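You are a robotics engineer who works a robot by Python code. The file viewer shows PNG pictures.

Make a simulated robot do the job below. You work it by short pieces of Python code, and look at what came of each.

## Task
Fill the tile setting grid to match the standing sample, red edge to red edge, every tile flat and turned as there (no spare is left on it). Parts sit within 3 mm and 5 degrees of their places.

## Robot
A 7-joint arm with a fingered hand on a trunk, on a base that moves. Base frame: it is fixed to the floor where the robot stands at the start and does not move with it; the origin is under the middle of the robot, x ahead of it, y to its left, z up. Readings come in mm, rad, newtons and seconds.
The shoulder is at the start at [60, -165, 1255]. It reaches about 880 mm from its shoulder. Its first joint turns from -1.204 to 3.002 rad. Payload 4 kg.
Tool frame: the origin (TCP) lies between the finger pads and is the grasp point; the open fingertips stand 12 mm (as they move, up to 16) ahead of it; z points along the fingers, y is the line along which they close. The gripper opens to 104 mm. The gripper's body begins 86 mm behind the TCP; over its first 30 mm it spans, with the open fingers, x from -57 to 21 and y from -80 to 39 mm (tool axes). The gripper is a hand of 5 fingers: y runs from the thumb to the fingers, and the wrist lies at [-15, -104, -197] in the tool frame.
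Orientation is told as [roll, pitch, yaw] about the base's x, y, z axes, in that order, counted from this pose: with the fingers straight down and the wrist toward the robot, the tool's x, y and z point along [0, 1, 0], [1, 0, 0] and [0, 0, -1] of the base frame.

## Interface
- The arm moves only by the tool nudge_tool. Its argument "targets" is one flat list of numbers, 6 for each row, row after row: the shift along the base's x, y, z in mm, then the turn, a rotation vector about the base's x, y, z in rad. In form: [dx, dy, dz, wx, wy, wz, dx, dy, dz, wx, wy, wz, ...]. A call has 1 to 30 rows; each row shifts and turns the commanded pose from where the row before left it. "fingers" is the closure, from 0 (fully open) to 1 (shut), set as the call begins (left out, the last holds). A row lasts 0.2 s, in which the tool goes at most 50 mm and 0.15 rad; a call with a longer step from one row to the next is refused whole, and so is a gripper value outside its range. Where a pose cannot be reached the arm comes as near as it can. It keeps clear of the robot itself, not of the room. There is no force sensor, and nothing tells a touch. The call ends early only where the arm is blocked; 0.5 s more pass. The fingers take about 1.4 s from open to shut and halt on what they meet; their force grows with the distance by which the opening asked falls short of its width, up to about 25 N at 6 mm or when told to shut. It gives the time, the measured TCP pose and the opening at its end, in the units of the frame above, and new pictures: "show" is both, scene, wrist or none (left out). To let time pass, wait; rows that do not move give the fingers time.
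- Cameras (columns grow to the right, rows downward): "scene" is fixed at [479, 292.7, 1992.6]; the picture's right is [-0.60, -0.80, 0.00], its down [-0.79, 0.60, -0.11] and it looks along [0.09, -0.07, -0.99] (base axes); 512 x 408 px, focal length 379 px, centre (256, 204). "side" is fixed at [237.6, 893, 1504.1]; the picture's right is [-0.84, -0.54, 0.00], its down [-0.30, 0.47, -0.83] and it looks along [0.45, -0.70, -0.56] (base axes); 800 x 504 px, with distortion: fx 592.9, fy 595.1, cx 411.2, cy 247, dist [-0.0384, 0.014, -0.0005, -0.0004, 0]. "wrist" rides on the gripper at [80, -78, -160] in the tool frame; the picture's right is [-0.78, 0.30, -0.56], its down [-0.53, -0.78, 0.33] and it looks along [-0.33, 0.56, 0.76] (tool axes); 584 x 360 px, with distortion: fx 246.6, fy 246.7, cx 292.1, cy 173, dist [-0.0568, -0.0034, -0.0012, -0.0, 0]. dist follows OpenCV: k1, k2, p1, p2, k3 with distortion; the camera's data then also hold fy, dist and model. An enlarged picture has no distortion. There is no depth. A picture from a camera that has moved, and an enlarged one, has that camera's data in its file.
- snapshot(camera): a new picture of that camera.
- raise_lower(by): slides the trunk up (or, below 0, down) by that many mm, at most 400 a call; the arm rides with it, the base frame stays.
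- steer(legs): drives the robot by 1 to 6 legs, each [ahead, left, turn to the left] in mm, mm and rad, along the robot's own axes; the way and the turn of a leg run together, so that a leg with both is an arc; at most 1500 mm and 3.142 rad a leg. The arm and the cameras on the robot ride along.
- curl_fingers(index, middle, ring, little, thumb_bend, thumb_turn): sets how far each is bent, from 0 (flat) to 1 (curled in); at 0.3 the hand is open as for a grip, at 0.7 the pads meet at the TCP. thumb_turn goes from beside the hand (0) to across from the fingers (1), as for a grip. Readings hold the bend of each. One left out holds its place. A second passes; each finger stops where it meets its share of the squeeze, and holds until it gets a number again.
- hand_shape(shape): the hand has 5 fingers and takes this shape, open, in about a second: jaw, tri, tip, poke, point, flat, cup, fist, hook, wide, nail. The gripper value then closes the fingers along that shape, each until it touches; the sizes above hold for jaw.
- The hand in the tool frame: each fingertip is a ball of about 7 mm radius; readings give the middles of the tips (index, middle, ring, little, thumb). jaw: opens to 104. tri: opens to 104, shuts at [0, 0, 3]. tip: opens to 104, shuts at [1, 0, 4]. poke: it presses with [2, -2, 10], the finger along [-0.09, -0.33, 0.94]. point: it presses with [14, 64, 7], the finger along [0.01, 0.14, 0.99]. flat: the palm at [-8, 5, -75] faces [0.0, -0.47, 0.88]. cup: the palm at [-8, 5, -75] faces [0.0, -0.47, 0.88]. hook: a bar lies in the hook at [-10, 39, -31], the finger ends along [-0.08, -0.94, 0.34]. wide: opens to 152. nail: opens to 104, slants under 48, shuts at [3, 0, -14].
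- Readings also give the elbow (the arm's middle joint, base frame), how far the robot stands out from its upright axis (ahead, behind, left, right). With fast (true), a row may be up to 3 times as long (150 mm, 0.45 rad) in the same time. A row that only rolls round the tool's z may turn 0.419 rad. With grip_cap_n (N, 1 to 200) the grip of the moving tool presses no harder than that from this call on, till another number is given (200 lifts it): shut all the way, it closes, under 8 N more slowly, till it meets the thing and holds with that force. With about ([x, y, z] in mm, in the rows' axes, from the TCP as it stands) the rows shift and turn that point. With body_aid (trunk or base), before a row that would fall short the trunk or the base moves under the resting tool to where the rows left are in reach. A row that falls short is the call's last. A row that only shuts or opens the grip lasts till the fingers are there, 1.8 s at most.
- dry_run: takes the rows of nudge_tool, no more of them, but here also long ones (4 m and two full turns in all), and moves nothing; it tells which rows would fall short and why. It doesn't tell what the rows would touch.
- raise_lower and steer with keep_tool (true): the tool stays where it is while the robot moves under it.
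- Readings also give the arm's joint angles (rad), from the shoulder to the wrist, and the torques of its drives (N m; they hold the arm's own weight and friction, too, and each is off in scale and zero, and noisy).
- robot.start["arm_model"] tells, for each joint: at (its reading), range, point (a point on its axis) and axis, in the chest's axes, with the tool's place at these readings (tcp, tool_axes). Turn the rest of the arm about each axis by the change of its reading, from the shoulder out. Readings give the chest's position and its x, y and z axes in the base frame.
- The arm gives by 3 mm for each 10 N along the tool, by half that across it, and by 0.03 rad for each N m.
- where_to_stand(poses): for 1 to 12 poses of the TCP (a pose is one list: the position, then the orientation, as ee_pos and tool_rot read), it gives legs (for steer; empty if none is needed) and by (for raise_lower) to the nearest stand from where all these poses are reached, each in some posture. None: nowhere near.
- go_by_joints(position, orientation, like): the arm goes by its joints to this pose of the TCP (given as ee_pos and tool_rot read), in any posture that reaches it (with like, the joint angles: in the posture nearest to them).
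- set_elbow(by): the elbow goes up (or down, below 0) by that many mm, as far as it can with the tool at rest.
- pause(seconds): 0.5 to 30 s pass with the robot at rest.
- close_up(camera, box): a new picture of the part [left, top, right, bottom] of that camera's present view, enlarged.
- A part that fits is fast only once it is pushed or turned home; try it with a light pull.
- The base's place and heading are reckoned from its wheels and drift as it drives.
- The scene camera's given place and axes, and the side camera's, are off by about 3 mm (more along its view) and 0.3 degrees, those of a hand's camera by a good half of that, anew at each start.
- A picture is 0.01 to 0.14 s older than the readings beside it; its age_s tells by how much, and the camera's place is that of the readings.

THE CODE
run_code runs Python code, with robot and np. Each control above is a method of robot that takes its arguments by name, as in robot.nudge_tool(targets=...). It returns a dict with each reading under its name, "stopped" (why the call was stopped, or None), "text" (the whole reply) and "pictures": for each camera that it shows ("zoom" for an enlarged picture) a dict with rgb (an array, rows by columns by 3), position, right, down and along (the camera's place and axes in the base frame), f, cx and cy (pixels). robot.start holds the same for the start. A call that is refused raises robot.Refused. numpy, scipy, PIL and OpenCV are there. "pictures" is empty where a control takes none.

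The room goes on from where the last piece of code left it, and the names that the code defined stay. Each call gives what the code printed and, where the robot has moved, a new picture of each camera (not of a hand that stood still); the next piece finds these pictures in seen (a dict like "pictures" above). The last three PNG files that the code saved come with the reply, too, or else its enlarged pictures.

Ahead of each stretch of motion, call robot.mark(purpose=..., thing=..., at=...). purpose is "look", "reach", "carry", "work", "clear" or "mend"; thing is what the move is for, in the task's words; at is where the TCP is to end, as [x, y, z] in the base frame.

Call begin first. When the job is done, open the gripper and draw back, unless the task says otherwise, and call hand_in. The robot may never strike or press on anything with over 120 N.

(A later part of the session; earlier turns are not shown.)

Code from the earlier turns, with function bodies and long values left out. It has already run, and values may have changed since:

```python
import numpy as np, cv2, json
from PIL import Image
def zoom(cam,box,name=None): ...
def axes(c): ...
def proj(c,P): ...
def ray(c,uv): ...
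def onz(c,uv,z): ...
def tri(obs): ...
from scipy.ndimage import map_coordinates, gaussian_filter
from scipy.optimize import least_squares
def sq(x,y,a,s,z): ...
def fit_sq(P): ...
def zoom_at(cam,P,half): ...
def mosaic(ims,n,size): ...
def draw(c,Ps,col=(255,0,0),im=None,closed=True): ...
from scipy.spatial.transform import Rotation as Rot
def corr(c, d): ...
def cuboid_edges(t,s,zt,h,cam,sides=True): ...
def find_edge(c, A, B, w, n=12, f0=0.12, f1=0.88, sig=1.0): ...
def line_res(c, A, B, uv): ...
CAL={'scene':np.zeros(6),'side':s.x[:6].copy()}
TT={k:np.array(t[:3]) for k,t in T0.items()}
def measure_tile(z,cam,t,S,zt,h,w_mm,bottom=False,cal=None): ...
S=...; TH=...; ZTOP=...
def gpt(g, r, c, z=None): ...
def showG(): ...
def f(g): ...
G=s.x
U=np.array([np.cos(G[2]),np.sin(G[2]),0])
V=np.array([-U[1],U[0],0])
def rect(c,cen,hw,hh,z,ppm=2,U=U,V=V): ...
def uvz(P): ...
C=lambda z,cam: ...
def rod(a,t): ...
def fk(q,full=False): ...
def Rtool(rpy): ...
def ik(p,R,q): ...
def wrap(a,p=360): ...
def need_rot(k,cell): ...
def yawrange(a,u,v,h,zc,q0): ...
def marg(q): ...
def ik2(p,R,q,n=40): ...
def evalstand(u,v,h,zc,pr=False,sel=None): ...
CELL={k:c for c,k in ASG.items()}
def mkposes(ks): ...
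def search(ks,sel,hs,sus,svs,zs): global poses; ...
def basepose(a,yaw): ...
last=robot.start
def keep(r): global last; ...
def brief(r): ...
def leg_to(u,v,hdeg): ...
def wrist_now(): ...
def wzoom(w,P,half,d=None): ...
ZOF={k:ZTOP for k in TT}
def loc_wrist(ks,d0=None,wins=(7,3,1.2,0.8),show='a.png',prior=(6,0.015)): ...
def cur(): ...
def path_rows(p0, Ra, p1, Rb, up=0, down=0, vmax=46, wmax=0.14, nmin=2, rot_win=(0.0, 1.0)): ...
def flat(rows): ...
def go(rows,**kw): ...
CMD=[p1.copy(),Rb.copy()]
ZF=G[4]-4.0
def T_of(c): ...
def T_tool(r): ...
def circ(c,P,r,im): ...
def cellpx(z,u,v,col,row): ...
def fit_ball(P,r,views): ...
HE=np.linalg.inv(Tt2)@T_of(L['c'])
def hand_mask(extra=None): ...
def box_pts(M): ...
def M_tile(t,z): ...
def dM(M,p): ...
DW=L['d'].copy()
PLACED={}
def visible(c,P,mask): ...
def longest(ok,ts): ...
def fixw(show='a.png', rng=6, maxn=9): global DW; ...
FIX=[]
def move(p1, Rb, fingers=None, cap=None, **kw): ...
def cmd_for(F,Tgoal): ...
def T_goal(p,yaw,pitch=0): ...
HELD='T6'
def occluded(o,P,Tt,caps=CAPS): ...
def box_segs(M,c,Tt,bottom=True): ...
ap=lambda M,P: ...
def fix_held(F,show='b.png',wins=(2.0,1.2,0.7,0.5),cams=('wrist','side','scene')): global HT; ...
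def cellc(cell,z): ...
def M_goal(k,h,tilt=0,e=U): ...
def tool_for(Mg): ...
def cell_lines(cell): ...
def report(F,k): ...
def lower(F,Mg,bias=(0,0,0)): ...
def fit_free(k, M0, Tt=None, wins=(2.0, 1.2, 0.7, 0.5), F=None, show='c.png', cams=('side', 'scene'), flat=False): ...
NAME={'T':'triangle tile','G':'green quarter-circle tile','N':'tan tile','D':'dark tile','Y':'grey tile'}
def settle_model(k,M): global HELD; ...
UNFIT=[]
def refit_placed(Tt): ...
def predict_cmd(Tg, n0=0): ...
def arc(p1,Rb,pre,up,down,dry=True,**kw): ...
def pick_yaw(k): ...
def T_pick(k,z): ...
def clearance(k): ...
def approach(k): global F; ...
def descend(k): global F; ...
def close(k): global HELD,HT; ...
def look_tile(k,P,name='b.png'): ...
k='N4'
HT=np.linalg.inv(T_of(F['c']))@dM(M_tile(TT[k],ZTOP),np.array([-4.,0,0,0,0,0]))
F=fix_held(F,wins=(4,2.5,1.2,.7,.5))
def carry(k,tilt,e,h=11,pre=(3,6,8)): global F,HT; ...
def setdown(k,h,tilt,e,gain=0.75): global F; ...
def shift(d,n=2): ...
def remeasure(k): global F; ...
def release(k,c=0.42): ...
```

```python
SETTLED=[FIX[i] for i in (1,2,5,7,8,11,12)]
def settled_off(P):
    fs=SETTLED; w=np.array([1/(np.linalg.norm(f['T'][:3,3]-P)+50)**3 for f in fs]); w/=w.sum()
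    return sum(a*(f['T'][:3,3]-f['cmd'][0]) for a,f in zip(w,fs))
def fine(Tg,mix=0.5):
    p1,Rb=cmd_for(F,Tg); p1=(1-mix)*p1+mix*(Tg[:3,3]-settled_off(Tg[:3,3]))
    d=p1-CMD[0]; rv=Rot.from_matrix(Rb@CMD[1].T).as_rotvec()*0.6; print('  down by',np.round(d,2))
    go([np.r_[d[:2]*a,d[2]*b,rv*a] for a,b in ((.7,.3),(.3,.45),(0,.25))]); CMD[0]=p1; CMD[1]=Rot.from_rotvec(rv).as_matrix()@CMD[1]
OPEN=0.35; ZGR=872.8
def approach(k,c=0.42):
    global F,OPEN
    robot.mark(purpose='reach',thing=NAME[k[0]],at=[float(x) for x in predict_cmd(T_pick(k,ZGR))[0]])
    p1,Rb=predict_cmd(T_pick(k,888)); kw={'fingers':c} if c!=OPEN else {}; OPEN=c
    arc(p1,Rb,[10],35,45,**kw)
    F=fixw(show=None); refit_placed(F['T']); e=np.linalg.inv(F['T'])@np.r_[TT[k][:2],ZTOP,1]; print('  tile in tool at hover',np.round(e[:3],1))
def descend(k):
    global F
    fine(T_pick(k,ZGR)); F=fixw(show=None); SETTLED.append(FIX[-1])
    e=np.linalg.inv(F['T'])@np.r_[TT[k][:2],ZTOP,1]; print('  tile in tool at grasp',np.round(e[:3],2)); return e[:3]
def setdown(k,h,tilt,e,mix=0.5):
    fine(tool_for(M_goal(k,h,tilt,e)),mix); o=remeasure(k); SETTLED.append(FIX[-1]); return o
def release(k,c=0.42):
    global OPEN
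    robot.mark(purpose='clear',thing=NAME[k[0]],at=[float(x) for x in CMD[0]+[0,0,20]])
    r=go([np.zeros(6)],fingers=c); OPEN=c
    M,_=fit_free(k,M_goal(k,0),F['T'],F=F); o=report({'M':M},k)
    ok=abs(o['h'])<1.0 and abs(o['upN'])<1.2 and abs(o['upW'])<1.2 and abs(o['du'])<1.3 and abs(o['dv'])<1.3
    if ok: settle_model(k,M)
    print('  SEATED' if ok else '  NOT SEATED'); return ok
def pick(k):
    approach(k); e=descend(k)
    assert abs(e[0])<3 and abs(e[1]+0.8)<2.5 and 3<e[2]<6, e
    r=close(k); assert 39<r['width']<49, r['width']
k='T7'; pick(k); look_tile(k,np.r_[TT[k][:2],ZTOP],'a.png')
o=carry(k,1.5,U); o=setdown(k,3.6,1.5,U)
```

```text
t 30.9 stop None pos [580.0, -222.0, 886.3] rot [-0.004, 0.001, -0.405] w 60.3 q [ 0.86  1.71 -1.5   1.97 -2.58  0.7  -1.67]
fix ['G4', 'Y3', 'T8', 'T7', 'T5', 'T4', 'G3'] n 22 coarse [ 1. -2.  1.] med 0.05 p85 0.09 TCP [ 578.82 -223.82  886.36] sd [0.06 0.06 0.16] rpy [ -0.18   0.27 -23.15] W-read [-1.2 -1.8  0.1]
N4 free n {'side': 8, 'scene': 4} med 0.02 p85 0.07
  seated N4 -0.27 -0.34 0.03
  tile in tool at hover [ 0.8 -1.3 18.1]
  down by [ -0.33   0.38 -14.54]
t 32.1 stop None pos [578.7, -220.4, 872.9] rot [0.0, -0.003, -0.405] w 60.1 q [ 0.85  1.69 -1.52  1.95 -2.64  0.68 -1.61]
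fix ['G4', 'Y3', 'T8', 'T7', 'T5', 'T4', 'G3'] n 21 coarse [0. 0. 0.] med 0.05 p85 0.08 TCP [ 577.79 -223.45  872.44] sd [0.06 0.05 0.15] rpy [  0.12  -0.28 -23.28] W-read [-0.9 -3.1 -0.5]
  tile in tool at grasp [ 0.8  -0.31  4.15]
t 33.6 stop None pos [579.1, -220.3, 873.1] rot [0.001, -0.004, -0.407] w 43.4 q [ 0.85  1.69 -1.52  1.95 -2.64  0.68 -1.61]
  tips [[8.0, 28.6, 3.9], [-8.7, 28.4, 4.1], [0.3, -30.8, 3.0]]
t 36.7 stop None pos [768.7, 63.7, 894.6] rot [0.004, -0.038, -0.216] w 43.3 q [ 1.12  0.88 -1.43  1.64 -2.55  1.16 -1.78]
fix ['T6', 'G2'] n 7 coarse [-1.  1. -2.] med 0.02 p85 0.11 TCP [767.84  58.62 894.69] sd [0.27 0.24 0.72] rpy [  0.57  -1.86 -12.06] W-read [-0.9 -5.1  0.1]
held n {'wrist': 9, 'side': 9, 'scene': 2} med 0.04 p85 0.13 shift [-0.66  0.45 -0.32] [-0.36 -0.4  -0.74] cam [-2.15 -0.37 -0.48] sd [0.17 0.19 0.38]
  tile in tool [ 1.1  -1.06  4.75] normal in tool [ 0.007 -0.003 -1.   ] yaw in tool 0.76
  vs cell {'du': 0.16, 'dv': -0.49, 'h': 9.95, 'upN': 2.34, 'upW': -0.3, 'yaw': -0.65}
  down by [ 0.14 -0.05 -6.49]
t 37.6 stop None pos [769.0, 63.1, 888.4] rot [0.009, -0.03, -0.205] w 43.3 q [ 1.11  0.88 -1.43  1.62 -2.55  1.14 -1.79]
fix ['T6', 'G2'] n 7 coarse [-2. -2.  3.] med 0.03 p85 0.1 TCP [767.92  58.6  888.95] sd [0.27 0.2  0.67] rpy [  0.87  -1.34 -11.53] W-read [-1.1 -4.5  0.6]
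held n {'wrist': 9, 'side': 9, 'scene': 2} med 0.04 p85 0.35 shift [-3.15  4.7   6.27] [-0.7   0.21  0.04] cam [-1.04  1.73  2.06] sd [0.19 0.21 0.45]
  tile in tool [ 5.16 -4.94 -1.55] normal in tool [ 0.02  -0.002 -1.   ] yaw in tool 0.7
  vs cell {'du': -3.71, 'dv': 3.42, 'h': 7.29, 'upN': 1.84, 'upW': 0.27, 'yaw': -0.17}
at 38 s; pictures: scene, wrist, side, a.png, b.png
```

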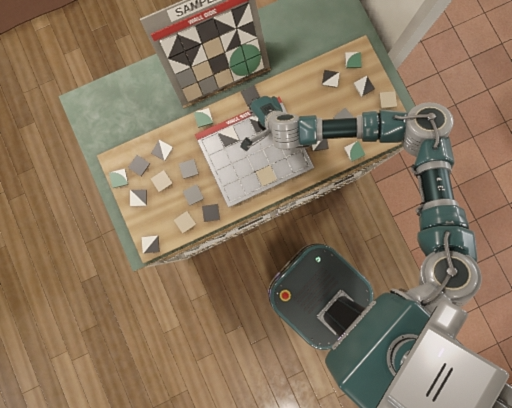

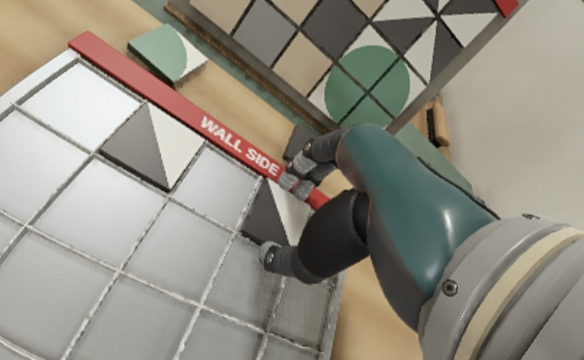

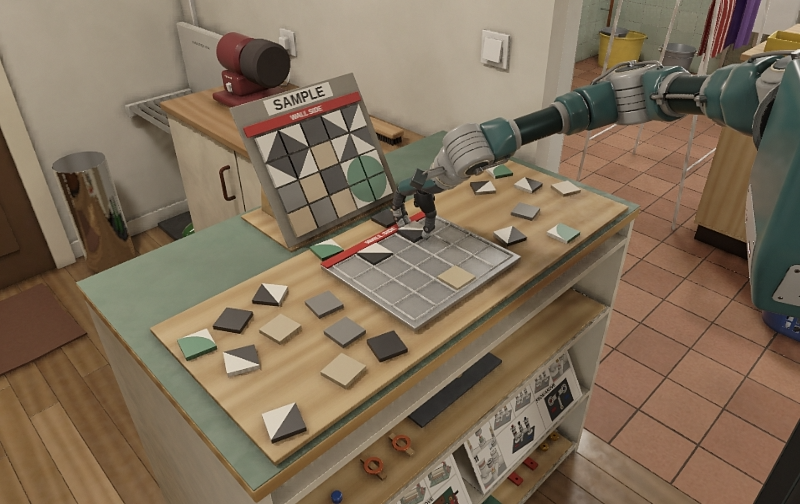

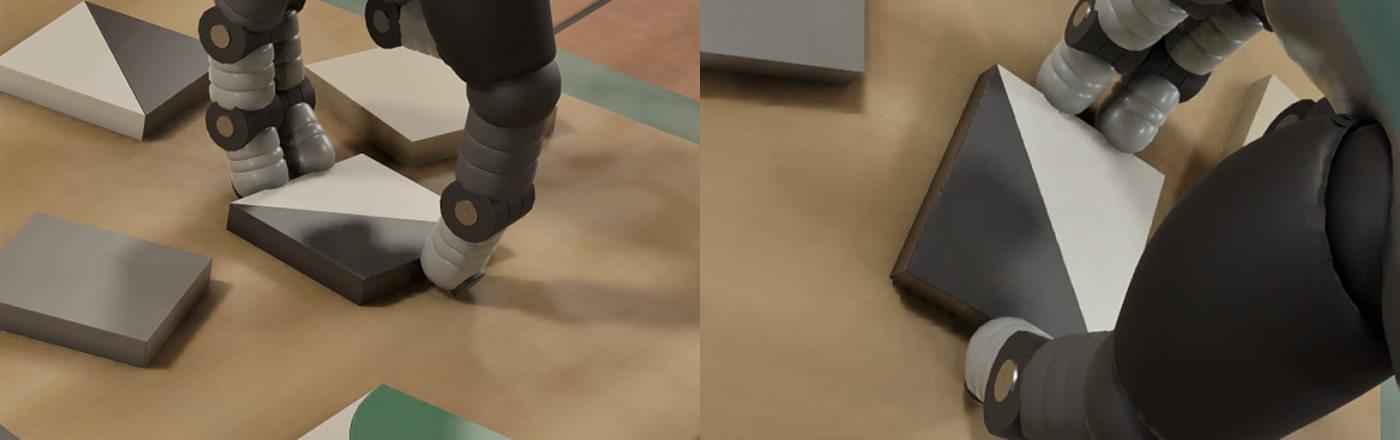

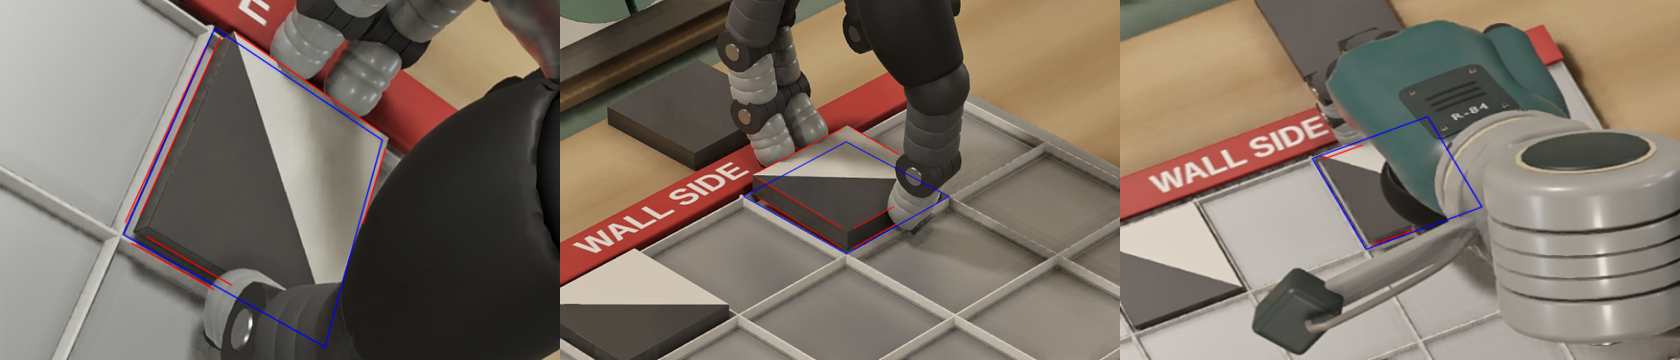

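```python
SETTLED.pop()
F=fixw(show=None); ims=[]
for rc in ((1,2),(2,2),(2,3),(1,3)):
    z=wzoom(F['w'],gpt(G,*rc),30,F['d']); c=corr(z,F['d']); im=z['rgb'].copy()
    for dz,off,col in ((G[4],0,(255,0,0)),(ZF,1.4/52,(0,0,255)),(ZF,-1.4/52,(0,160,0))):
        draw(c,[np.array([gpt(G,rc[0]+off,rc[1]+a,dz),gpt(G,rc[0]+off,rc[1]+a+.1,dz)]) for a in (-.35,.25)]+[np.array([gpt(G,rc[0]+a,rc[1]-off,dz),gpt(G,rc[0]+a+.1,rc[1]-off,dz)]) for a in (-.35,.25)],col=col,im=im,closed=False)
    ims.append(im)
Image.fromarray(mosaic(ims,2,(780,480))).save('a.png')
```

```text
fix ['T6', 'G2'] n 7 coarse [ 0.  0. -1.] med 0.03 p85 0.08 TCP [767.93  58.63 888.98] sd [0.26 0.19 0.68] rpy [  0.83  -1.35 -11.55] W-read [-1.1 -4.5  0.6]
at 38 s; pictures: a.png
```

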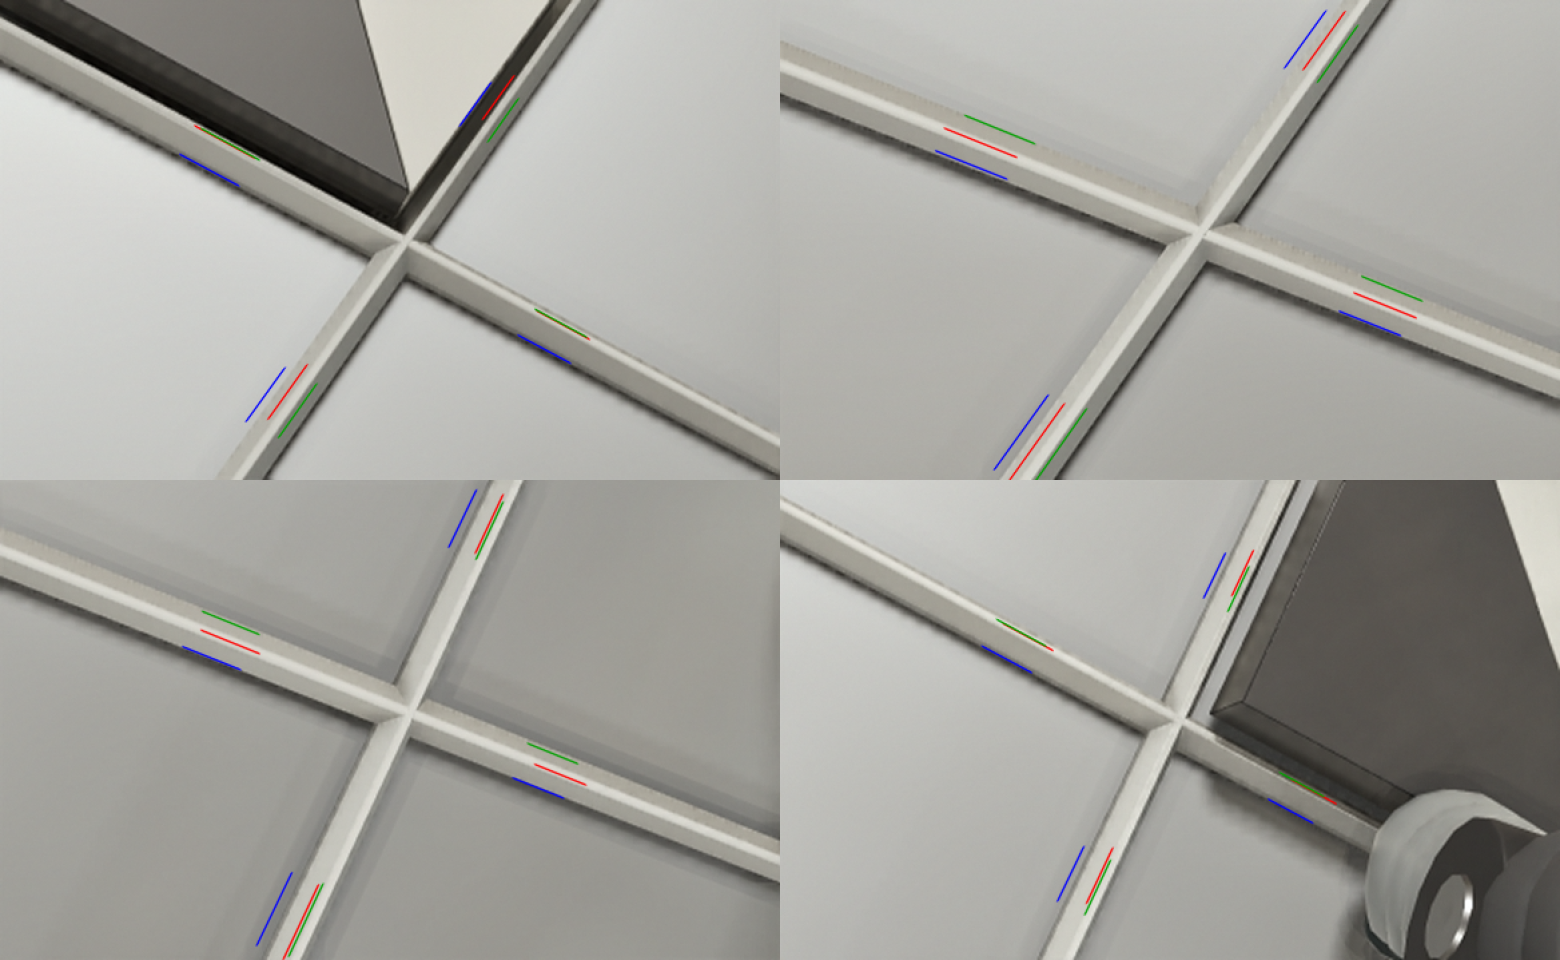

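```python
def find_ridge(c,A,B,w,ppm):
    im=c['_g'].mean(2) if '_y' not in c else c['_y']; ts=np.linspace(0,1,24); uv=proj(c,A[None]*(1-ts[:,None])+B[None]*ts[:,None])
    d=uv[-1]-uv[0]; d/=np.linalg.norm(d); nn=np.array([-d[1],d[0]]); H,W=im.shape; dl=max(2.0,0.6*ppm)
    if uv.min()<w+dl or uv[:,0].max()>W-w-dl or uv[:,1].max()>H-w-dl: return None
    os_=np.arange(-w,w+.01,.25)
    def pr(o):
        p=uv[:,None]+(os_+o)[None,:,None]*nn-.5; return map_coordinates(im,[p[...,1],p[...,0]],order=1).mean(0)
    c0,a,b=pr(0),pr(-dl),pr(dl); resp=np.minimum(c0-a,c0-b); i=resp.argmax()
    if resp[i]<2.5 or i in(0,len(os_)-1): return None
    return dict(uv=np.array([uv[12]+nn*os_[i]]),score=resp[i])
def fixw(show=None,rng=5,maxn=8):
    global DW
    w,_=wrist_now(); d=DW.copy(); c=corr(w,d); extra=None
    if HELD: extra=proj(c,np.vstack(box_pts(T_of(c)@HT)))
    mask=hand_mask(extra); ts=np.linspace(.08,.92,22); segs={}
    for k in TT:
        if k==HELD: continue
        top,bot,vis=cuboid_edges(TT[k],S,ZOF[k],TH,c); ss=[]
        if np.linalg.norm(top.mean(0)-c['position'])>520: continue
        for i in range(4):
            A,B=top[i],top[(i+1)%4]
            if 0<vis[i]<0.15: continue
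            a,b=longest(visible(c,A+ts[:,None]*(B-A),mask),ts)
            if b-a>0.25: ss.append((i,A+a*(B-A),A+b*(B-A)))
        if len(ss)>=2: segs[k]=ss
    ks=sorted(segs,key=lambda k:np.linalg.norm(np.r_[TT[k][:2],ZOF[k]]-c['position']))
    if len(ks)>maxn: ks=ks[:maxn-3]+[ks[int(i)] for i in np.linspace(maxn-3,len(ks)-1,3)]
    # rib arms round the crossings
    cu=uvz(c['position']); ribs={}
    for r_ in range(5):
        for c_ in range(6):
            X=gpt(G,r_,c_); xu=uvz(X); arms=[]
            if np.linalg.norm(X-c['position'])>330: continue
            for dr,dc in ((0,1),(0,-1),(1,0),(-1,0)):
                if not(0<=r_+dr<=4 and 0<=c_+dc<=5): continue
                near=((r_ if cu[0]<xu[0] else r_-1),min(c_,c_+dc)) if dr==0 else (min(r_,r_+dr),(c_ if cu[1]<xu[1] else c_-1))
                if near in PLACED: continue
                A,B=gpt(G,r_+.1*dr,c_+.1*dc),gpt(G,r_+.3*dr,c_+.3*dc)
                if visible(c,np.array([A,B]),mask).all(): arms.append((A,B))
            if len(arms)>=2: ribs[r_,c_]=arms
    tcp=(T_of(c)@np.linalg.inv(HE))[:3,3]; rk=sorted(ribs,key=lambda x:np.linalg.norm(gpt(G,*x)-tcp))
    if len(rk)>6: rk=rk[:3]+[rk[int(i)] for i in np.linspace(3,len(rk)-1,3)]
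    im=gaussian_filter(w['rgb'].astype(float),(.8,.8,0)); gy,gx=np.gradient(im,axis=(0,1))
    P=[];N=[]
    for k in ks:
        for i,A,B in segs[k]:
            Q=A+np.linspace(0,1,6)[:,None]*(B-A); uv=proj(c,Q); t=uv[-1]-uv[0]; t/=np.linalg.norm(t); P.append(Q); N+=[[-t[1],t[0]]]*6
    b=np.zeros(3)
    if P:
        P=np.vstack(P); N=np.array(N); g=np.arange(-rng,rng+.1,1.); D=np.stack(np.meshgrid(g,g,g[np.abs(g)<=3]),-1).reshape(-1,3)
        uv=proj(c,(P[None]-D[:,None]).reshape(-1,3))-.5; Nn=np.tile(N,(len(D),1))
        gg=np.sqrt(sum((map_coordinates(gx[...,k],[uv[:,1],uv[:,0]],order=1)*Nn[:,0]+map_coordinates(gy[...,k],[uv[:,1],uv[:,0]],order=1)*Nn[:,1])**2 for k in range(3)))
        sc=np.sqrt(np.minimum(gg,25)).reshape(len(D),-1).mean(1)-0.008*(D**2).sum(1); b=D[sc.argmax()]; d[:3]+=axes(w)@b
    Z={}
    for k in ks:
        uv=proj(corr(w,d),np.vstack([s_[1:] for s_ in segs[k]]).reshape(-1,3)); lo,hi=uv.min(0),uv.max(0)
        half=min(178,max(30,(hi[1]-lo[1])/2*1.3+8,((hi[0]-lo[0])/2*1.3+8)*360/584)); hw=half*584/360; u,v=(lo+hi)/2; u=np.clip(u,hw,584-hw); v=np.clip(v,half,360-half)
        Z[k]=zoom('wrist',[u-hw,v-half,u+hw,v+half])
    for x in rk: Z[x]=wzoom(w,gpt(G,*x),32,d)
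    for z in Z.values(): z['_g']=gaussian_filter(z['rgb'].astype(np.float32),(1,1,0)); z['_y']=z['_g'].mean(2)
    for wm in (1.6,1.2,0.8,0.6):
        O=[]; nr=0
        for k,z in Z.items():
            cz=corr(z,d)
            if isinstance(k,str):
                for i,A,B in segs[k]:
                    e=find_edge(cz,A,B,max(2,wm*cz['f']/((A-cz['position'])@cz['along'])),f0=0,f1=1)
                    if e and e['score']>2.0 and e['rms']<0.6: O.append((A,B,ray(z,e['uv'])@axes(z).T,max(1,np.linalg.norm(A-cz['position'])/250)*(2 if k in UNFIT else 1)))
            elif wm<1.5 or len(ks)<2:
                for A,B in ribs[k]:
                    ppm=cz['f']/((A-cz['position'])@cz['along']); e=find_ridge(cz,A,B,max(2.5,wm*ppm),ppm)
                    if e: O.append((A,B,ray(z,e['uv'])@axes(z).T,1.0)); nr+=1
        def fw(p):
            c=corr(w,p); R=axes(c); r=[]
            for A,B,v,sg in O:
                A=A-c['position']; B=B-c['position']; n=np.cross(A,B); n/=np.linalg.norm(n); r+=list((v@R)@n*np.linalg.norm(A)/max(0.12,wm/5)/sg)
            return np.r_[r,(p[:3]-DW[:3])/3,(p[3:]-DW[3:])/0.004]
        s=least_squares(fw,d,x_scale=[1,1,1,.003,.003,.003],loss='cauchy'); d=s.x
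    DW=0.5*DW+0.5*d; c=corr(w,d); Tt=T_of(c)@np.linalg.inv(HE)
    J=s.jac; cov=np.linalg.inv(J.T@J+np.diag([1/9]*3+[1/.004**2]*3)); x=(Tt[:3,3]-c['position'])@axes(c).T
    Jt=np.c_[np.eye(3),-np.array([[0,-x[2],x[1]],[x[2],0,-x[0]],[-x[1],x[0],0]])]; Jt=axes(c).T@Jt; sd=np.sqrt(np.diag(Jt@cov@Jt.T))
    if show:
        ims=[]
        for k,z in Z.items():
            im=draw(corr(z,d),[np.array(s_[-2:]) for s_ in (segs[k] if isinstance(k,str) else ribs[k])],closed=False); cv2.putText(im,str(k),(5,30),0,1,(0,0,255),2); ims.append(im)
        Image.fromarray(mosaic(ims,min(3,len(ims)),(480,296))).save(show)
    print('fix',len(ks),'tiles',len(O)-nr,'edges',nr,'ribs; med',round(np.median(np.abs(s.fun[:-6]))*.12,2),'p85',round(np.percentile(np.abs(s.fun[:-6]),85)*.12,2),'TCP',np.round(Tt[:3,3],2),'sd',np.round(sd,2),'W-cmd',np.round(Tt[:3,3]-CMD[0],1))
    F=dict(w=w,d=d,c=c,T=Tt,cov=cov,q=last['joint angles'],read=np.array(last['ee_pos']),cmd=[CMD[0].copy(),CMD[1].copy()]); FIX.append({k:v for k,v in F.items() if k not in('w','c')}); return F
def fix_held(F,show='b.png',wins=(1.2,0.8,0.5),cams=('wrist','side','scene'),sp=(0.8,0.8,0.4),sr=0.03):
    global HT
    w=F['w']; Tc=T_of(F['c']); M0=Tc@HT; Z={}
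    Z['wrist']=wzoom(w,M0[:3,3],48,F['d'])
    if 'side' in cams: Z['side']=zoom_at('side',M0[:3,3],32)
    if 'scene' in cams: Z['scene']=zoom_at('scene',M0[:3,3],30)
    for z in Z.values(): z['_g']=gaussian_filter(z['rgb'].astype(np.float32),(1,1,0))
    Li=np.linalg.cholesky(np.linalg.inv(F['cov']*4+np.diag([.12**2]*3+[3e-4**2]*3))).T; p=np.zeros(12); Rt=F['T'][:3,:3]
    def state(p):
        cw=corr(w,F['d']+p[6:]); Mw=T_of(cw)@np.linalg.inv(Tc)@dM(M0,p[:6]); return cw,Mw
    for wm in wins:
        cw,M=state(p); O=[]; CZ={}
        for cam,z in Z.items():
            c=corr(z,F['d']+p[6:]) if cam=='wrist' else corr(z,CAL[cam]); CZ[cam]=c
            for a,b,dz in box_segs(M,c,F['T'],bottom=cam!='scene'):
                A,B=ap(M,a),ap(M,b); e=find_edge(c,A,B,max(2,wm*c['f']/((A-c['position'])@c['along'])),n=8,f0=0,f1=1)
                if e and e['score']>1.5 and e['rms']<0.5: O.append((cam,a,b,ray(z,e['uv'])@axes(z).T,{'wrist':1,'side':1,'scene':2}[cam]*(1.3 if dz else 1)))
        Rf={cam:(axes(c),c['position']) for cam,c in CZ.items()}
        def f(p):
            cw,M=state(p); Rf['wrist']=(axes(cw),cw['position']); r=[]
            for cam,a,b,v,sg in O:
                R,o=Rf[cam]; A=ap(M,a)-o; B=ap(M,b)-o; n=np.cross(A,B); n/=np.linalg.norm(n); r+=list((v@R)@n*np.linalg.norm(A)/max(.12,wm/5)/sg)
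            r=np.array(r); r=np.sign(r)*np.sqrt(np.log1p(r*r))
            return np.r_[r,(p[:3]@Rt)/sp,p[3:6]/sr,Li@p[6:]]
        s=least_squares(f,p,x_scale=[1,1,1,.03,.03,.03,1,1,1,.003,.003,.003]); p=s.x
    cw,M=state(p); HT=np.linalg.inv(T_of(cw))@M; F['c']=cw; F['d']=F['d']+p[6:]; F['T']=T_of(cw)@np.linalg.inv(HE); F['M']=M; FIX[-1]['T']=F['T']
    ims=[]; res=np.sqrt(np.expm1(s.fun[:-12]**2))*.12
    for cam,z in Z.items():
        c=corr(z,F['d']) if cam=='wrist' else corr(z,CAL[cam]); im=draw(c,[ap(M,np.array([a,b])) for cm,a,b,v,sg in O if cm==cam],closed=False)
        if 'extra' in F: draw(c,F['extra'],col=(0,0,255),im=im,closed=False)
        ims.append(im)
    if show: Image.fromarray(mosaic(ims,3,(560,360))).save(show)
    Mt=np.linalg.inv(F['T'])@M; F['q85']=np.percentile(res,85); F['hshift']=np.linalg.norm(p[:3])
    print('held n',[sum(o[0]==c_ for o in O) for c_ in Z],'med',round(np.median(res),2),'p85',round(F['q85'],2),'shift',np.round(p[:3],2),np.round(np.degrees(p[3:6]),1),'cam',np.round(p[6:9],2),'| in tool',np.round(Mt[:3,3],2),np.round(np.degrees(Mt[:2,2]),1),round(wrap(np.degrees(np.arctan2(Mt[1,0],Mt[0,0])),90),1))
    return F
def carry(k,tilt,e,h=11,pre=(3,6,8)):
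    global F,HT
    Tg=tool_for(M_goal(k,h,tilt,e)); p1,Rb=predict_cmd(Tg)
    robot.mark(purpose='carry',thing=NAME[k[0]],at=[float(x) for x in p1-[0,0,h-3]])
    arc(p1,Rb,list(pre),40,28)
    F=fixw(); F['extra']=cell_lines(CELL[k]); F=fix_held(F,wins=(2.2,1.5,1.0,.6,.5),sp=(1,2,.5)); return report(F,k)
# restore the in-hand pose of the first, good fit
Mt=HE@HT; Mt[:3,3]=[1.1,-1.06,4.75]; HT=np.linalg.inv(HE)@Mt
F=fixw(show='a.png'); F['extra']=cell_lines(CELL[k]); F=fix_held(F); o=report(F,k); SETTLED.append(FIX[-1])
```

```text
fix 2 tiles 7 edges 17 ribs; med 0.04 p85 0.27 TCP [767.77  59.25 889.38] sd [0.07 0.07 0.2 ] W-cmd [-2.6 -3.   0.4]
held n [9, 9, 2] med 0.05 p85 0.22 shift [ 0.18 -0.18 -0.29] [ 0.5 -0.4  0. ] cam [-0.07  0.04  0.13] | in tool [ 0.96 -0.85  5.05] [ 0.5 -0.4] 0.7
  vs cell {'du': 0.08, 'dv': -0.45, 'h': 3.89, 'upN': 1.89, 'upW': -0.0, 'yaw': -0.16}
at 38 s; pictures: a.png, b.png
```

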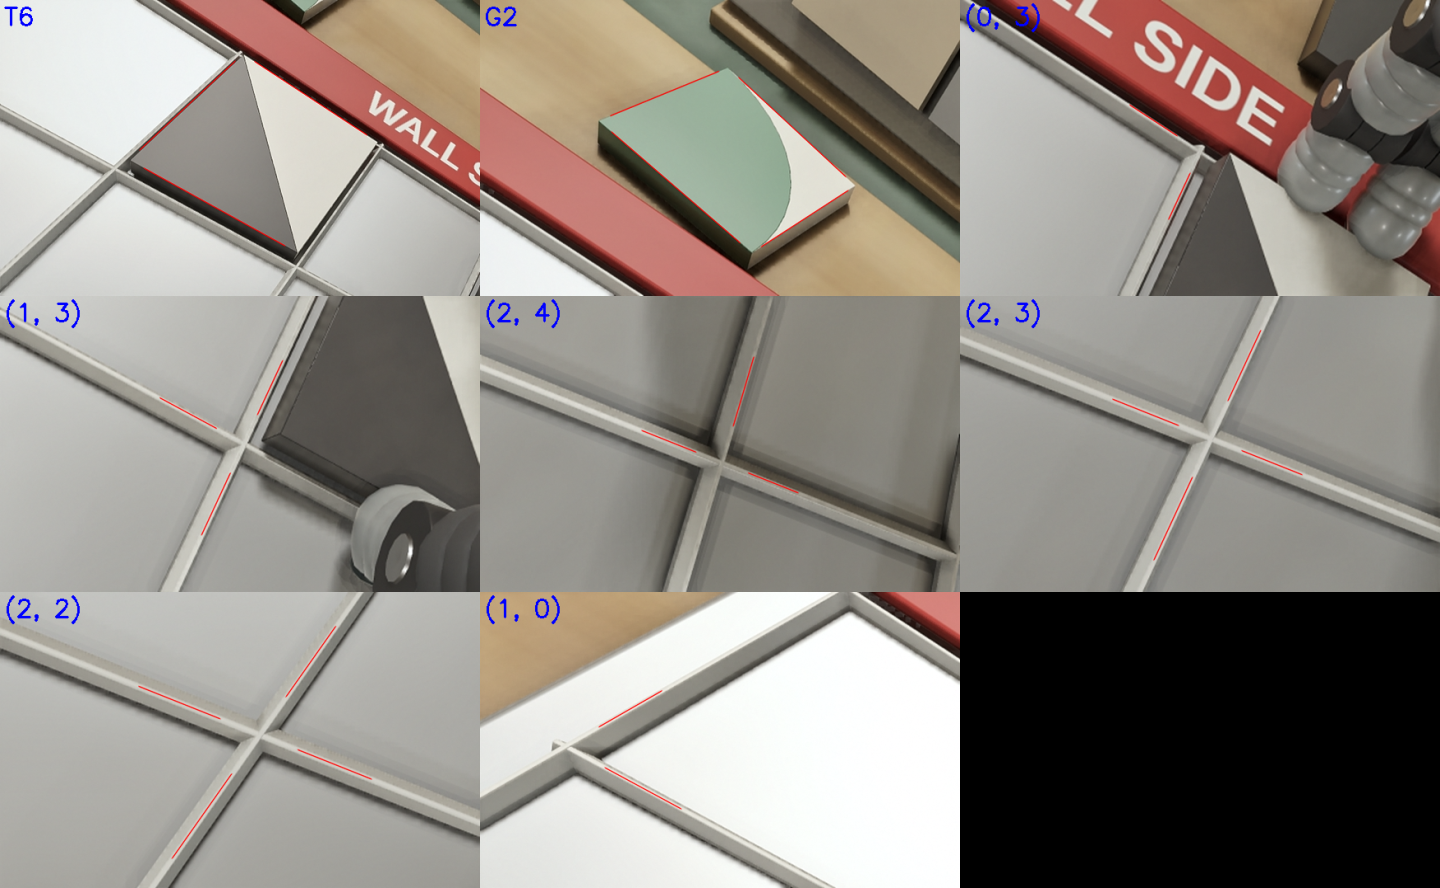

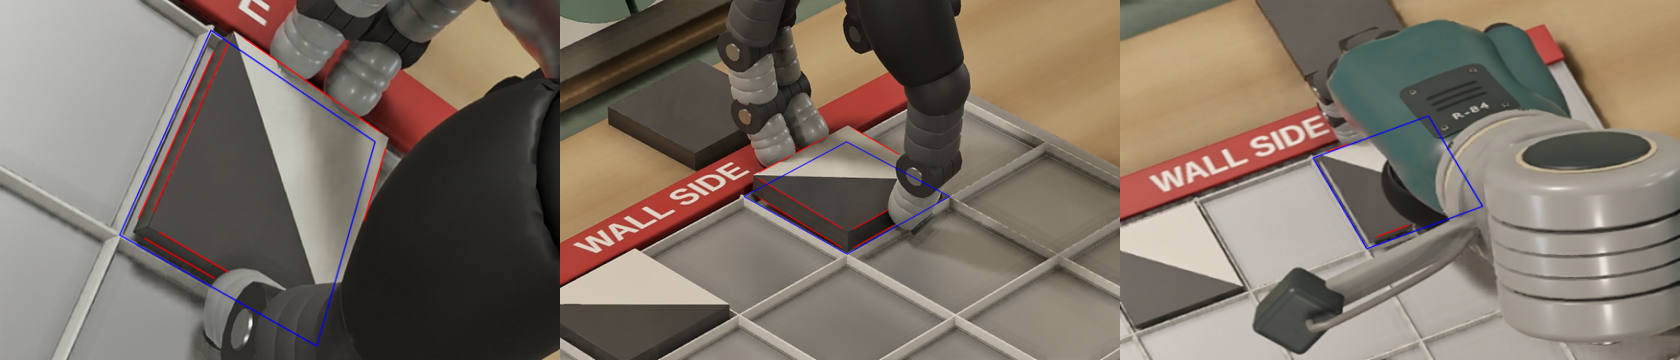

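```python
ok=release(k); assert ok
k='T8'; pick(k)
o=carry(k,5,U,h=10); 
assert F['q85']<0.3
o=setdown(k,3.2,5,U)
```

```text
t 39.1 stop None pos [769.1, 63.0, 888.5] rot [0.009, -0.03, -0.205] w 58.9 q [ 1.11  0.88 -1.43  1.62 -2.55  1.14 -1.79]
T7 free n {'side': 6, 'scene': 2, 'wrist': 6} med 0.05 p85 0.2
  vs cell {'du': 0.27, 'dv': -0.36, 'h': -0.45, 'upN': -0.03, 'upW': -0.32, 'yaw': -0.02}
  SEATED
t 41.1 stop None pos [612.4, -45.8, 886.0] rot [0.003, -0.005, -0.506] w 59.2 q [ 0.94  1.3  -1.44  2.12 -2.66  1.31 -1.39]
fix 4 tiles 12 edges 18 ribs; med 0.06 p85 0.18 TCP [612.67 -50.52 887.16] sd [0.07 0.05 0.1 ] W-cmd [-2.1 -3.2 -0.3]
T7 free n {'side': 8, 'scene': 6} med 0.04 p85 0.08
  seated T7 -0.3 0.25 0.06
  tile in tool at hover [ 0.3 -1.1 18.9]
  down by [ -0.23   0.03 -15.06]
t 42.0 stop None pos [613.7, -47.3, 871.3] rot [-0.007, -0.003, -0.508] w 59.2 q [ 0.92  1.28 -1.46  2.1  -2.68  1.3  -1.38]
fix 4 tiles 11 edges 18 ribs; med 0.06 p85 0.17 TCP [612.46 -50.54 873.28] sd [0.08 0.05 0.1 ] W-cmd [-2.1 -3.2  0.8]
  tile in tool at grasp [ 0.5  -0.92  4.99]
t 43.7 stop None pos [613.5, -47.1, 871.1] rot [-0.007, -0.003, -0.508] w 43.6 q [ 0.92  1.28 -1.46  2.1  -2.68  1.3  -1.38]
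  tips [[9.4, 28.1, 3.9], [-9.3, 28.2, 3.8], [-0.7, -31.2, 3.5]]
t 46.0 stop None pos [716.1, 75.8, 897.4] rot [-0.011, -0.089, -0.214] w 43.6 q [ 1.08  0.93 -1.46  1.86 -2.69  1.28 -1.63]
fix 5 tiles 14 edges 15 ribs; med 0.05 p85 0.22 TCP [715.54  72.76 897.92] sd [0.07 0.07 0.18] W-cmd [-3.5 -1.8  0.6]
held n [8, 9, 1] med 0.03 p85 0.07 shift [-0.48 -0.28 -0.03] [-1.5  0.1  0.2] cam [-0.07 -0.13 -0.01] | in tool [ 0.13 -1.33  4.94] [ 1.1 -0.3] -0.3
  vs cell {'du': -1.64, 'dv': 0.52, 'h': 12.64, 'upN': 5.16, 'upW': -1.78, 'yaw': 0.34}
  down by [ 0.85 -0.82 -7.29]
t 46.9 stop None pos [718.2, 73.6, 890.4] rot [0.007, -0.085, -0.217] w 44.2 q [ 1.07  0.94 -1.46  1.85 -2.69  1.24 -1.62]
fix 4 tiles 12 edges 12 ribs; med 0.06 p85 0.22 TCP [716.66  70.5  891.12] sd [0.09 0.08 0.21] W-cmd [-3.2 -3.3  1.1]
held n [8, 9, 1] med 0.04 p85 0.08 shift [-0.05  0.01  0.01] [ 0.6 -0.6 -0.6] cam [ 0.06 -0.18 -0.2 ] | in tool [ 0.13 -1.38  4.92] [ 0.5 -0.7] 0.3
  vs cell {'du': -0.27, 'dv': -1.2, 'h': 6.05, 'upN': 5.4, 'upW': -0.11, 'yaw': -0.37}
at 47 s; pictures: scene, wrist, side, c.png, b.png
```

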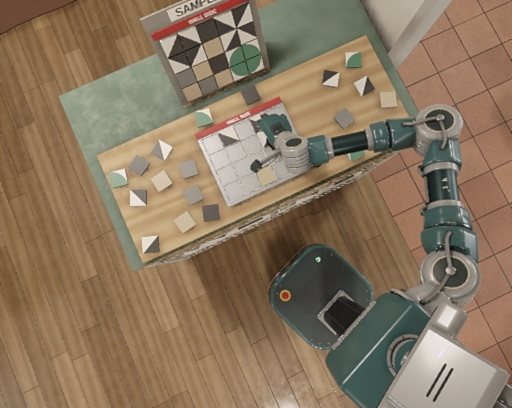

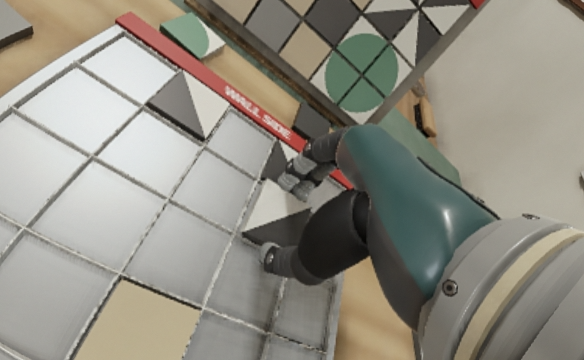

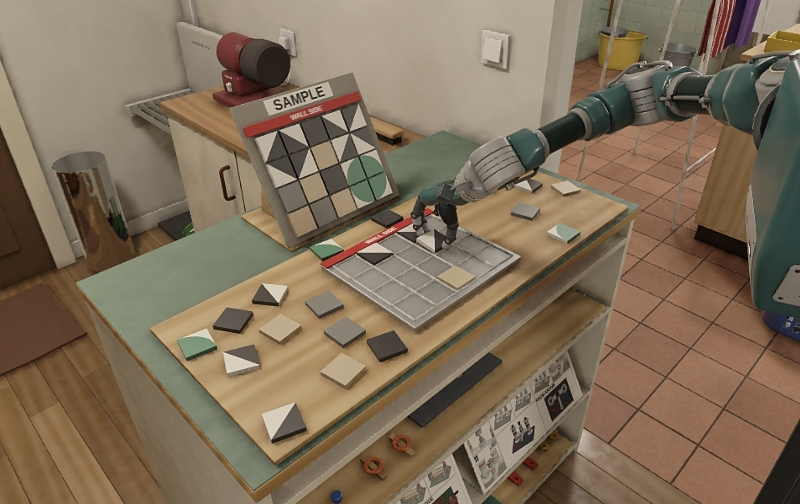

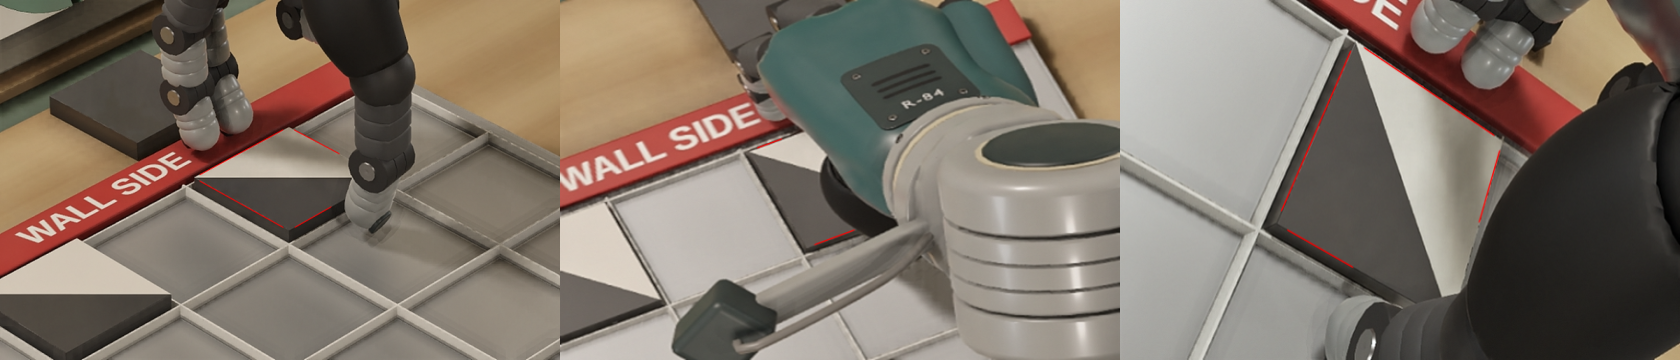

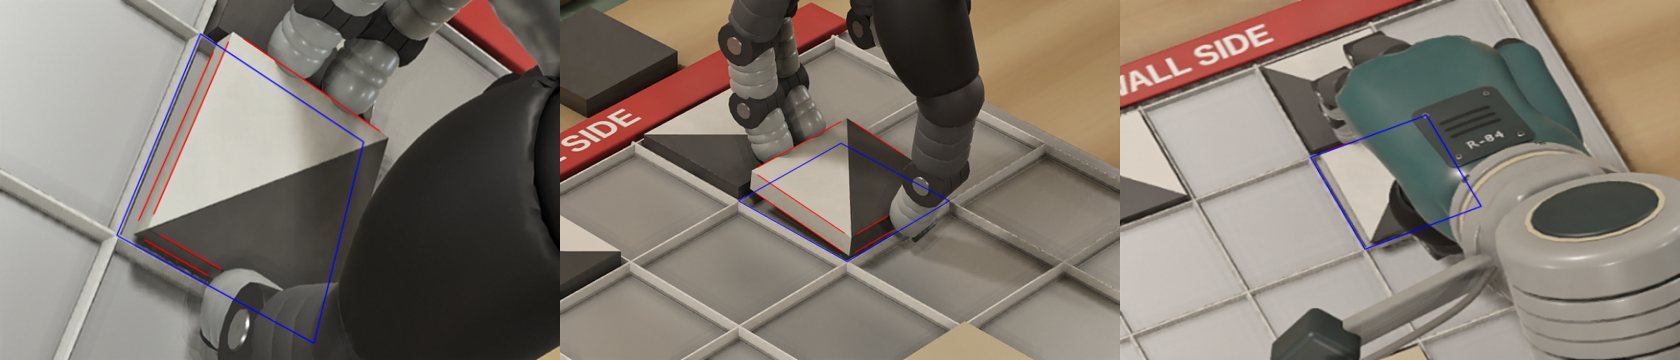

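```python
shift(1.0*V+0.2*U,1); o=remeasure(k)
assert abs(o['du'])<1 and abs(o['dv'])<1
ok=release(k)
```

```text
t 47.5 stop None pos [718.4, 75.8, 890.2] rot [0.007, -0.085, -0.217] w 44.2 q [ 1.07  0.94 -1.46  1.84 -2.69  1.24 -1.62]
fix 4 tiles 11 edges 12 ribs; med 0.05 p85 0.21 TCP [717.16  71.52 890.62] sd [0.08 0.13 0.19] W-cmd [-3.1 -3.2  0.6]
held n [8, 9, 1] med 0.03 p85 0.1 shift [-0.08  0.07  0.11] [-0. -0.  0.] cam [-0.18 -0.46 -0.19] | in tool [ 0.18 -1.46  4.8 ] [ 0.5 -0.8] 0.3
  vs cell {'du': 0.04, 'dv': 0.17, 'h': 5.66, 'upN': 5.49, 'upW': -0.14, 'yaw': -0.34}
t 49.0 stop None pos [718.4, 75.7, 890.4] rot [0.007, -0.085, -0.217] w 59.2 q [ 1.07  0.94 -1.46  1.84 -2.69  1.24 -1.62]
T8 free n {'side': 6, 'scene': 2, 'wrist': 6} med 0.06 p85 0.11
  vs cell {'du': 0.0, 'dv': 0.21, 'h': -0.17, 'upN': 0.02, 'upW': -0.01, 'yaw': 0.32}
  SEATED
at 49 s; pictures: scene, wrist, side, b.png, c.png
```

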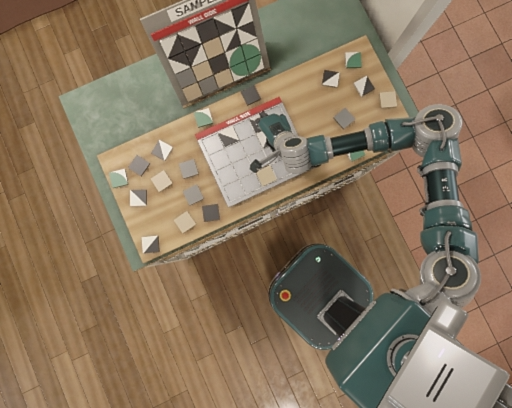

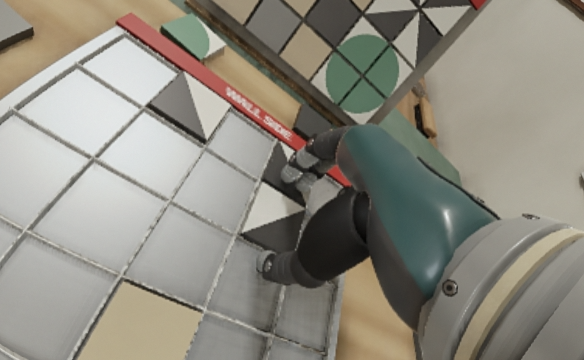

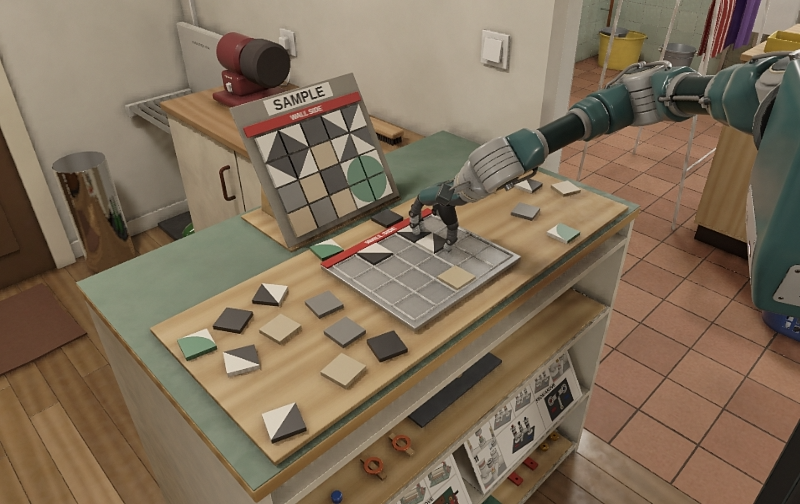

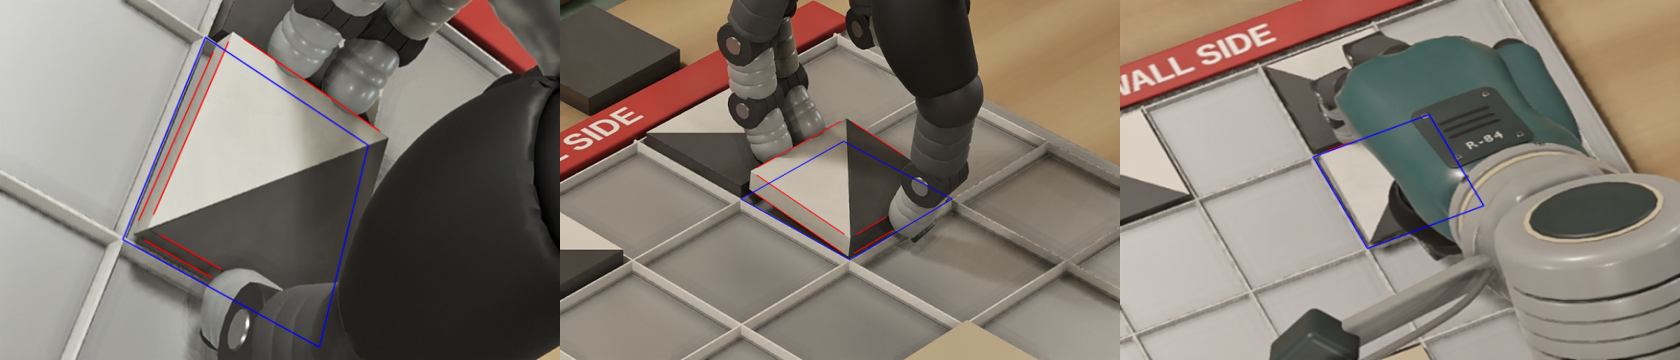

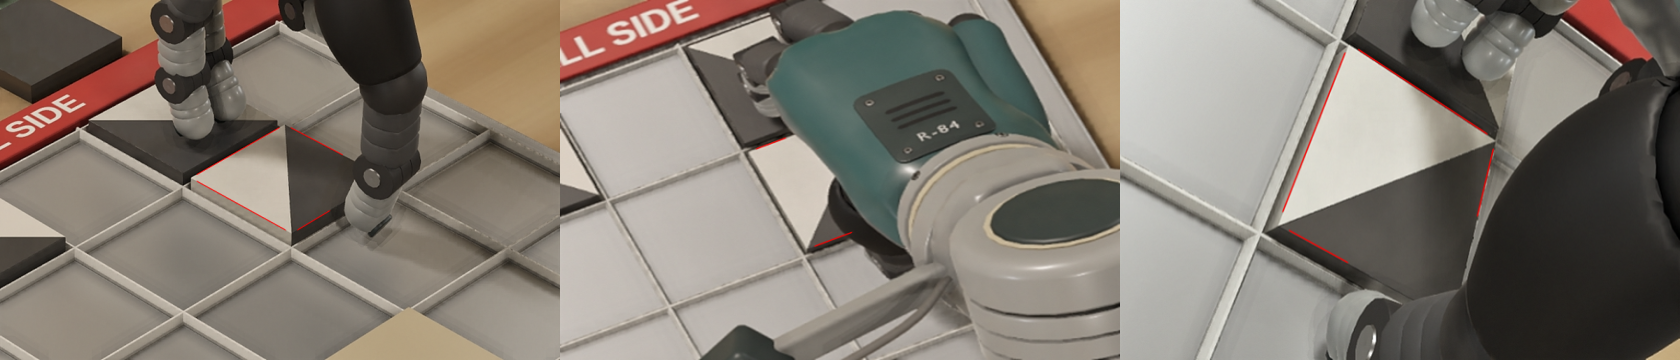

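```python
SETTLED[-1]=FIX[-1]
def place(k,tilt,e,h=3.2,c=0.42,hov=10):
    o=carry(k,tilt,e,h=hov)
    assert F['q85']<0.3 and F['hshift']<3.5, 'check the fit'
    o=setdown(k,h,tilt,e,mix=0.65)
    for _ in range(2):
        assert F['q85']<0.35, 'check the fit'
        lim=np.radians(abs(o['yaw']))*24; dh=h+24*np.sin(np.radians(tilt))-o['h']
        if max(abs(o['du']),abs(o['dv']))+lim<1.25 and dh>-1.8: break
        shift(-0.85*(o['du']*U+o['dv']*V)+[0,0,dh*.7 if dh<-1 else 0],1); o=remeasure(k); SETTLED[-1]=FIX[-1]
    else:
        assert max(abs(o['du']),abs(o['dv']))+np.radians(abs(o['yaw']))*24<1.4
    assert release(k,c)
k='G3'; pick(k); place(k,5,U)
```

```text
t 51.9 stop None pos [756.0, -293.7, 888.3] rot [0.001, -0.005, -0.619] w 59.3 q [ 1.07  1.28 -1.42  1.22 -2.2   0.79 -2.08]
fix 3 tiles 10 edges 0 ribs; med 0.03 p85 0.06 TCP [ 755.2  -295.85  887.58] sd [0.08 0.08 0.17] W-cmd [-1.4 -2.3  0.1]
T8 free n {'side': 8, 'scene': 6} med 0.02 p85 0.05
  seated T8 -0.0 0.28 0.28
  tile in tool at hover [-0.9 -1.2 19.3]
  down by [ -0.54  -0.37 -15.27]
t 53.2 stop None pos [753.5, -293.1, 871.8] rot [-0.006, -0.003, -0.626] w 59.3 q [ 1.05  1.25 -1.43  1.2  -2.22  0.77 -2.05]
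fix 3 tiles 9 edges 0 ribs; med 0.04 p85 0.05 TCP [ 753.66 -296.25  872.38] sd [0.07 0.07 0.21] W-cmd [-2.4 -2.3  0.1]
  tile in tool at grasp [ 0.43 -0.17  4.08]
t 54.5 stop None pos [753.5, -292.6, 872.0] rot [-0.006, -0.003, -0.626] w 45.0 q [ 1.05  1.25 -1.43  1.2  -2.22  0.78 -2.05]
  tips [[8.2, 28.3, 3.9], [-8.0, 29.2, 3.9], [-0.3, -30.7, 3.2]]
t 58.4 stop None pos [665.5, 85.8, 896.0] rot [-0.011, -0.09, -0.219] w 43.4 q [ 1.02  0.97 -1.46  2.02 -2.76  1.38 -1.54]
fix 5 tiles 15 edges 13 ribs; med 0.07 p85 0.34 TCP [665.16  81.58 897.28] sd [0.11 0.15 0.25] W-cmd [-2.7 -3.9  1.1]
held n [9, 9, 0] med 0.05 p85 0.15 shift [-0.25 -0.13 -0.28] [-2.5  0.6 -0.1] cam [-0.42 -0.06  0.22] | in tool [ 0.26 -0.42  4.64] [2.1 0.2] -0.3
  vs cell {'du': 0.22, 'dv': -1.44, 'h': 12.07, 'upN': 4.9, 'upW': -2.63, 'yaw': -0.01}
  down by [-0.21  0.18 -6.62]
t 59.5 stop None pos [666.4, 85.2, 889.3] rot [0.012, -0.097, -0.221] w 43.4 q [ 1.    0.97 -1.46  2.02 -2.79  1.35 -1.52]
fix 5 tiles 15 edges 11 ribs; med 0.05 p85 0.37 TCP [666.24  82.18 890.38] sd [0.09 0.11 0.18] W-cmd [-1.4 -3.4  0.8]
held n [8, 9, 0] med 0.04 p85 0.09 shift [ 0.07 -0.04 -0.15] [0. 0. 0.] cam [-0.16 -0.04  0.15] | in tool [ 0.23 -0.36  4.8 ] [2.1 0.2] -0.3
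  vs cell {'du': 1.25, 'dv': -0.48, 'h': 5.15, 'upN': 5.24, 'upW': -1.45, 'yaw': -0.07}
t 60.1 stop None pos [664.9, 85.9, 888.8] rot [0.012, -0.097, -0.221] w 43.4 q [ 1.    0.97 -1.46  2.02 -2.79  1.35 -1.52]
fix 5 tiles 15 edges 11 ribs; med 0.05 p85 0.39 TCP [665.08  82.58 890.05] sd [0.11 0.09 0.17] W-cmd [-1.6 -3.7  0.5]
held n [8, 9, 0] med 0.05 p85 0.12 shift [ 0.05 -0.05 -0.13] [-0.  -0.1  0. ] cam [-0.1  -0.03  0.12] | in tool [ 0.19 -0.32  4.94] [2.1 0.1] -0.3
  vs cell {'du': 0.08, 'dv': -0.41, 'h': 4.72, 'upN': 5.38, 'upW': -1.44, 'yaw': -0.05}
t 61.6 stop None pos [665.0, 86.0, 889.0] rot [0.012, -0.097, -0.221] w 60.1 q [ 1.    0.97 -1.46  2.02 -2.79  1.35 -1.52]
G3 free n {'side': 7, 'scene': 2, 'wrist': 6} med 0.05 p85 0.13
  vs cell {'du': -0.1, 'dv': 0.31, 'h': -0.06, 'upN': -0.01, 'upW': 0.09, 'yaw': 0.35}
  SEATED
at 62 s; pictures: scene, wrist, side, b.png, c.png
```

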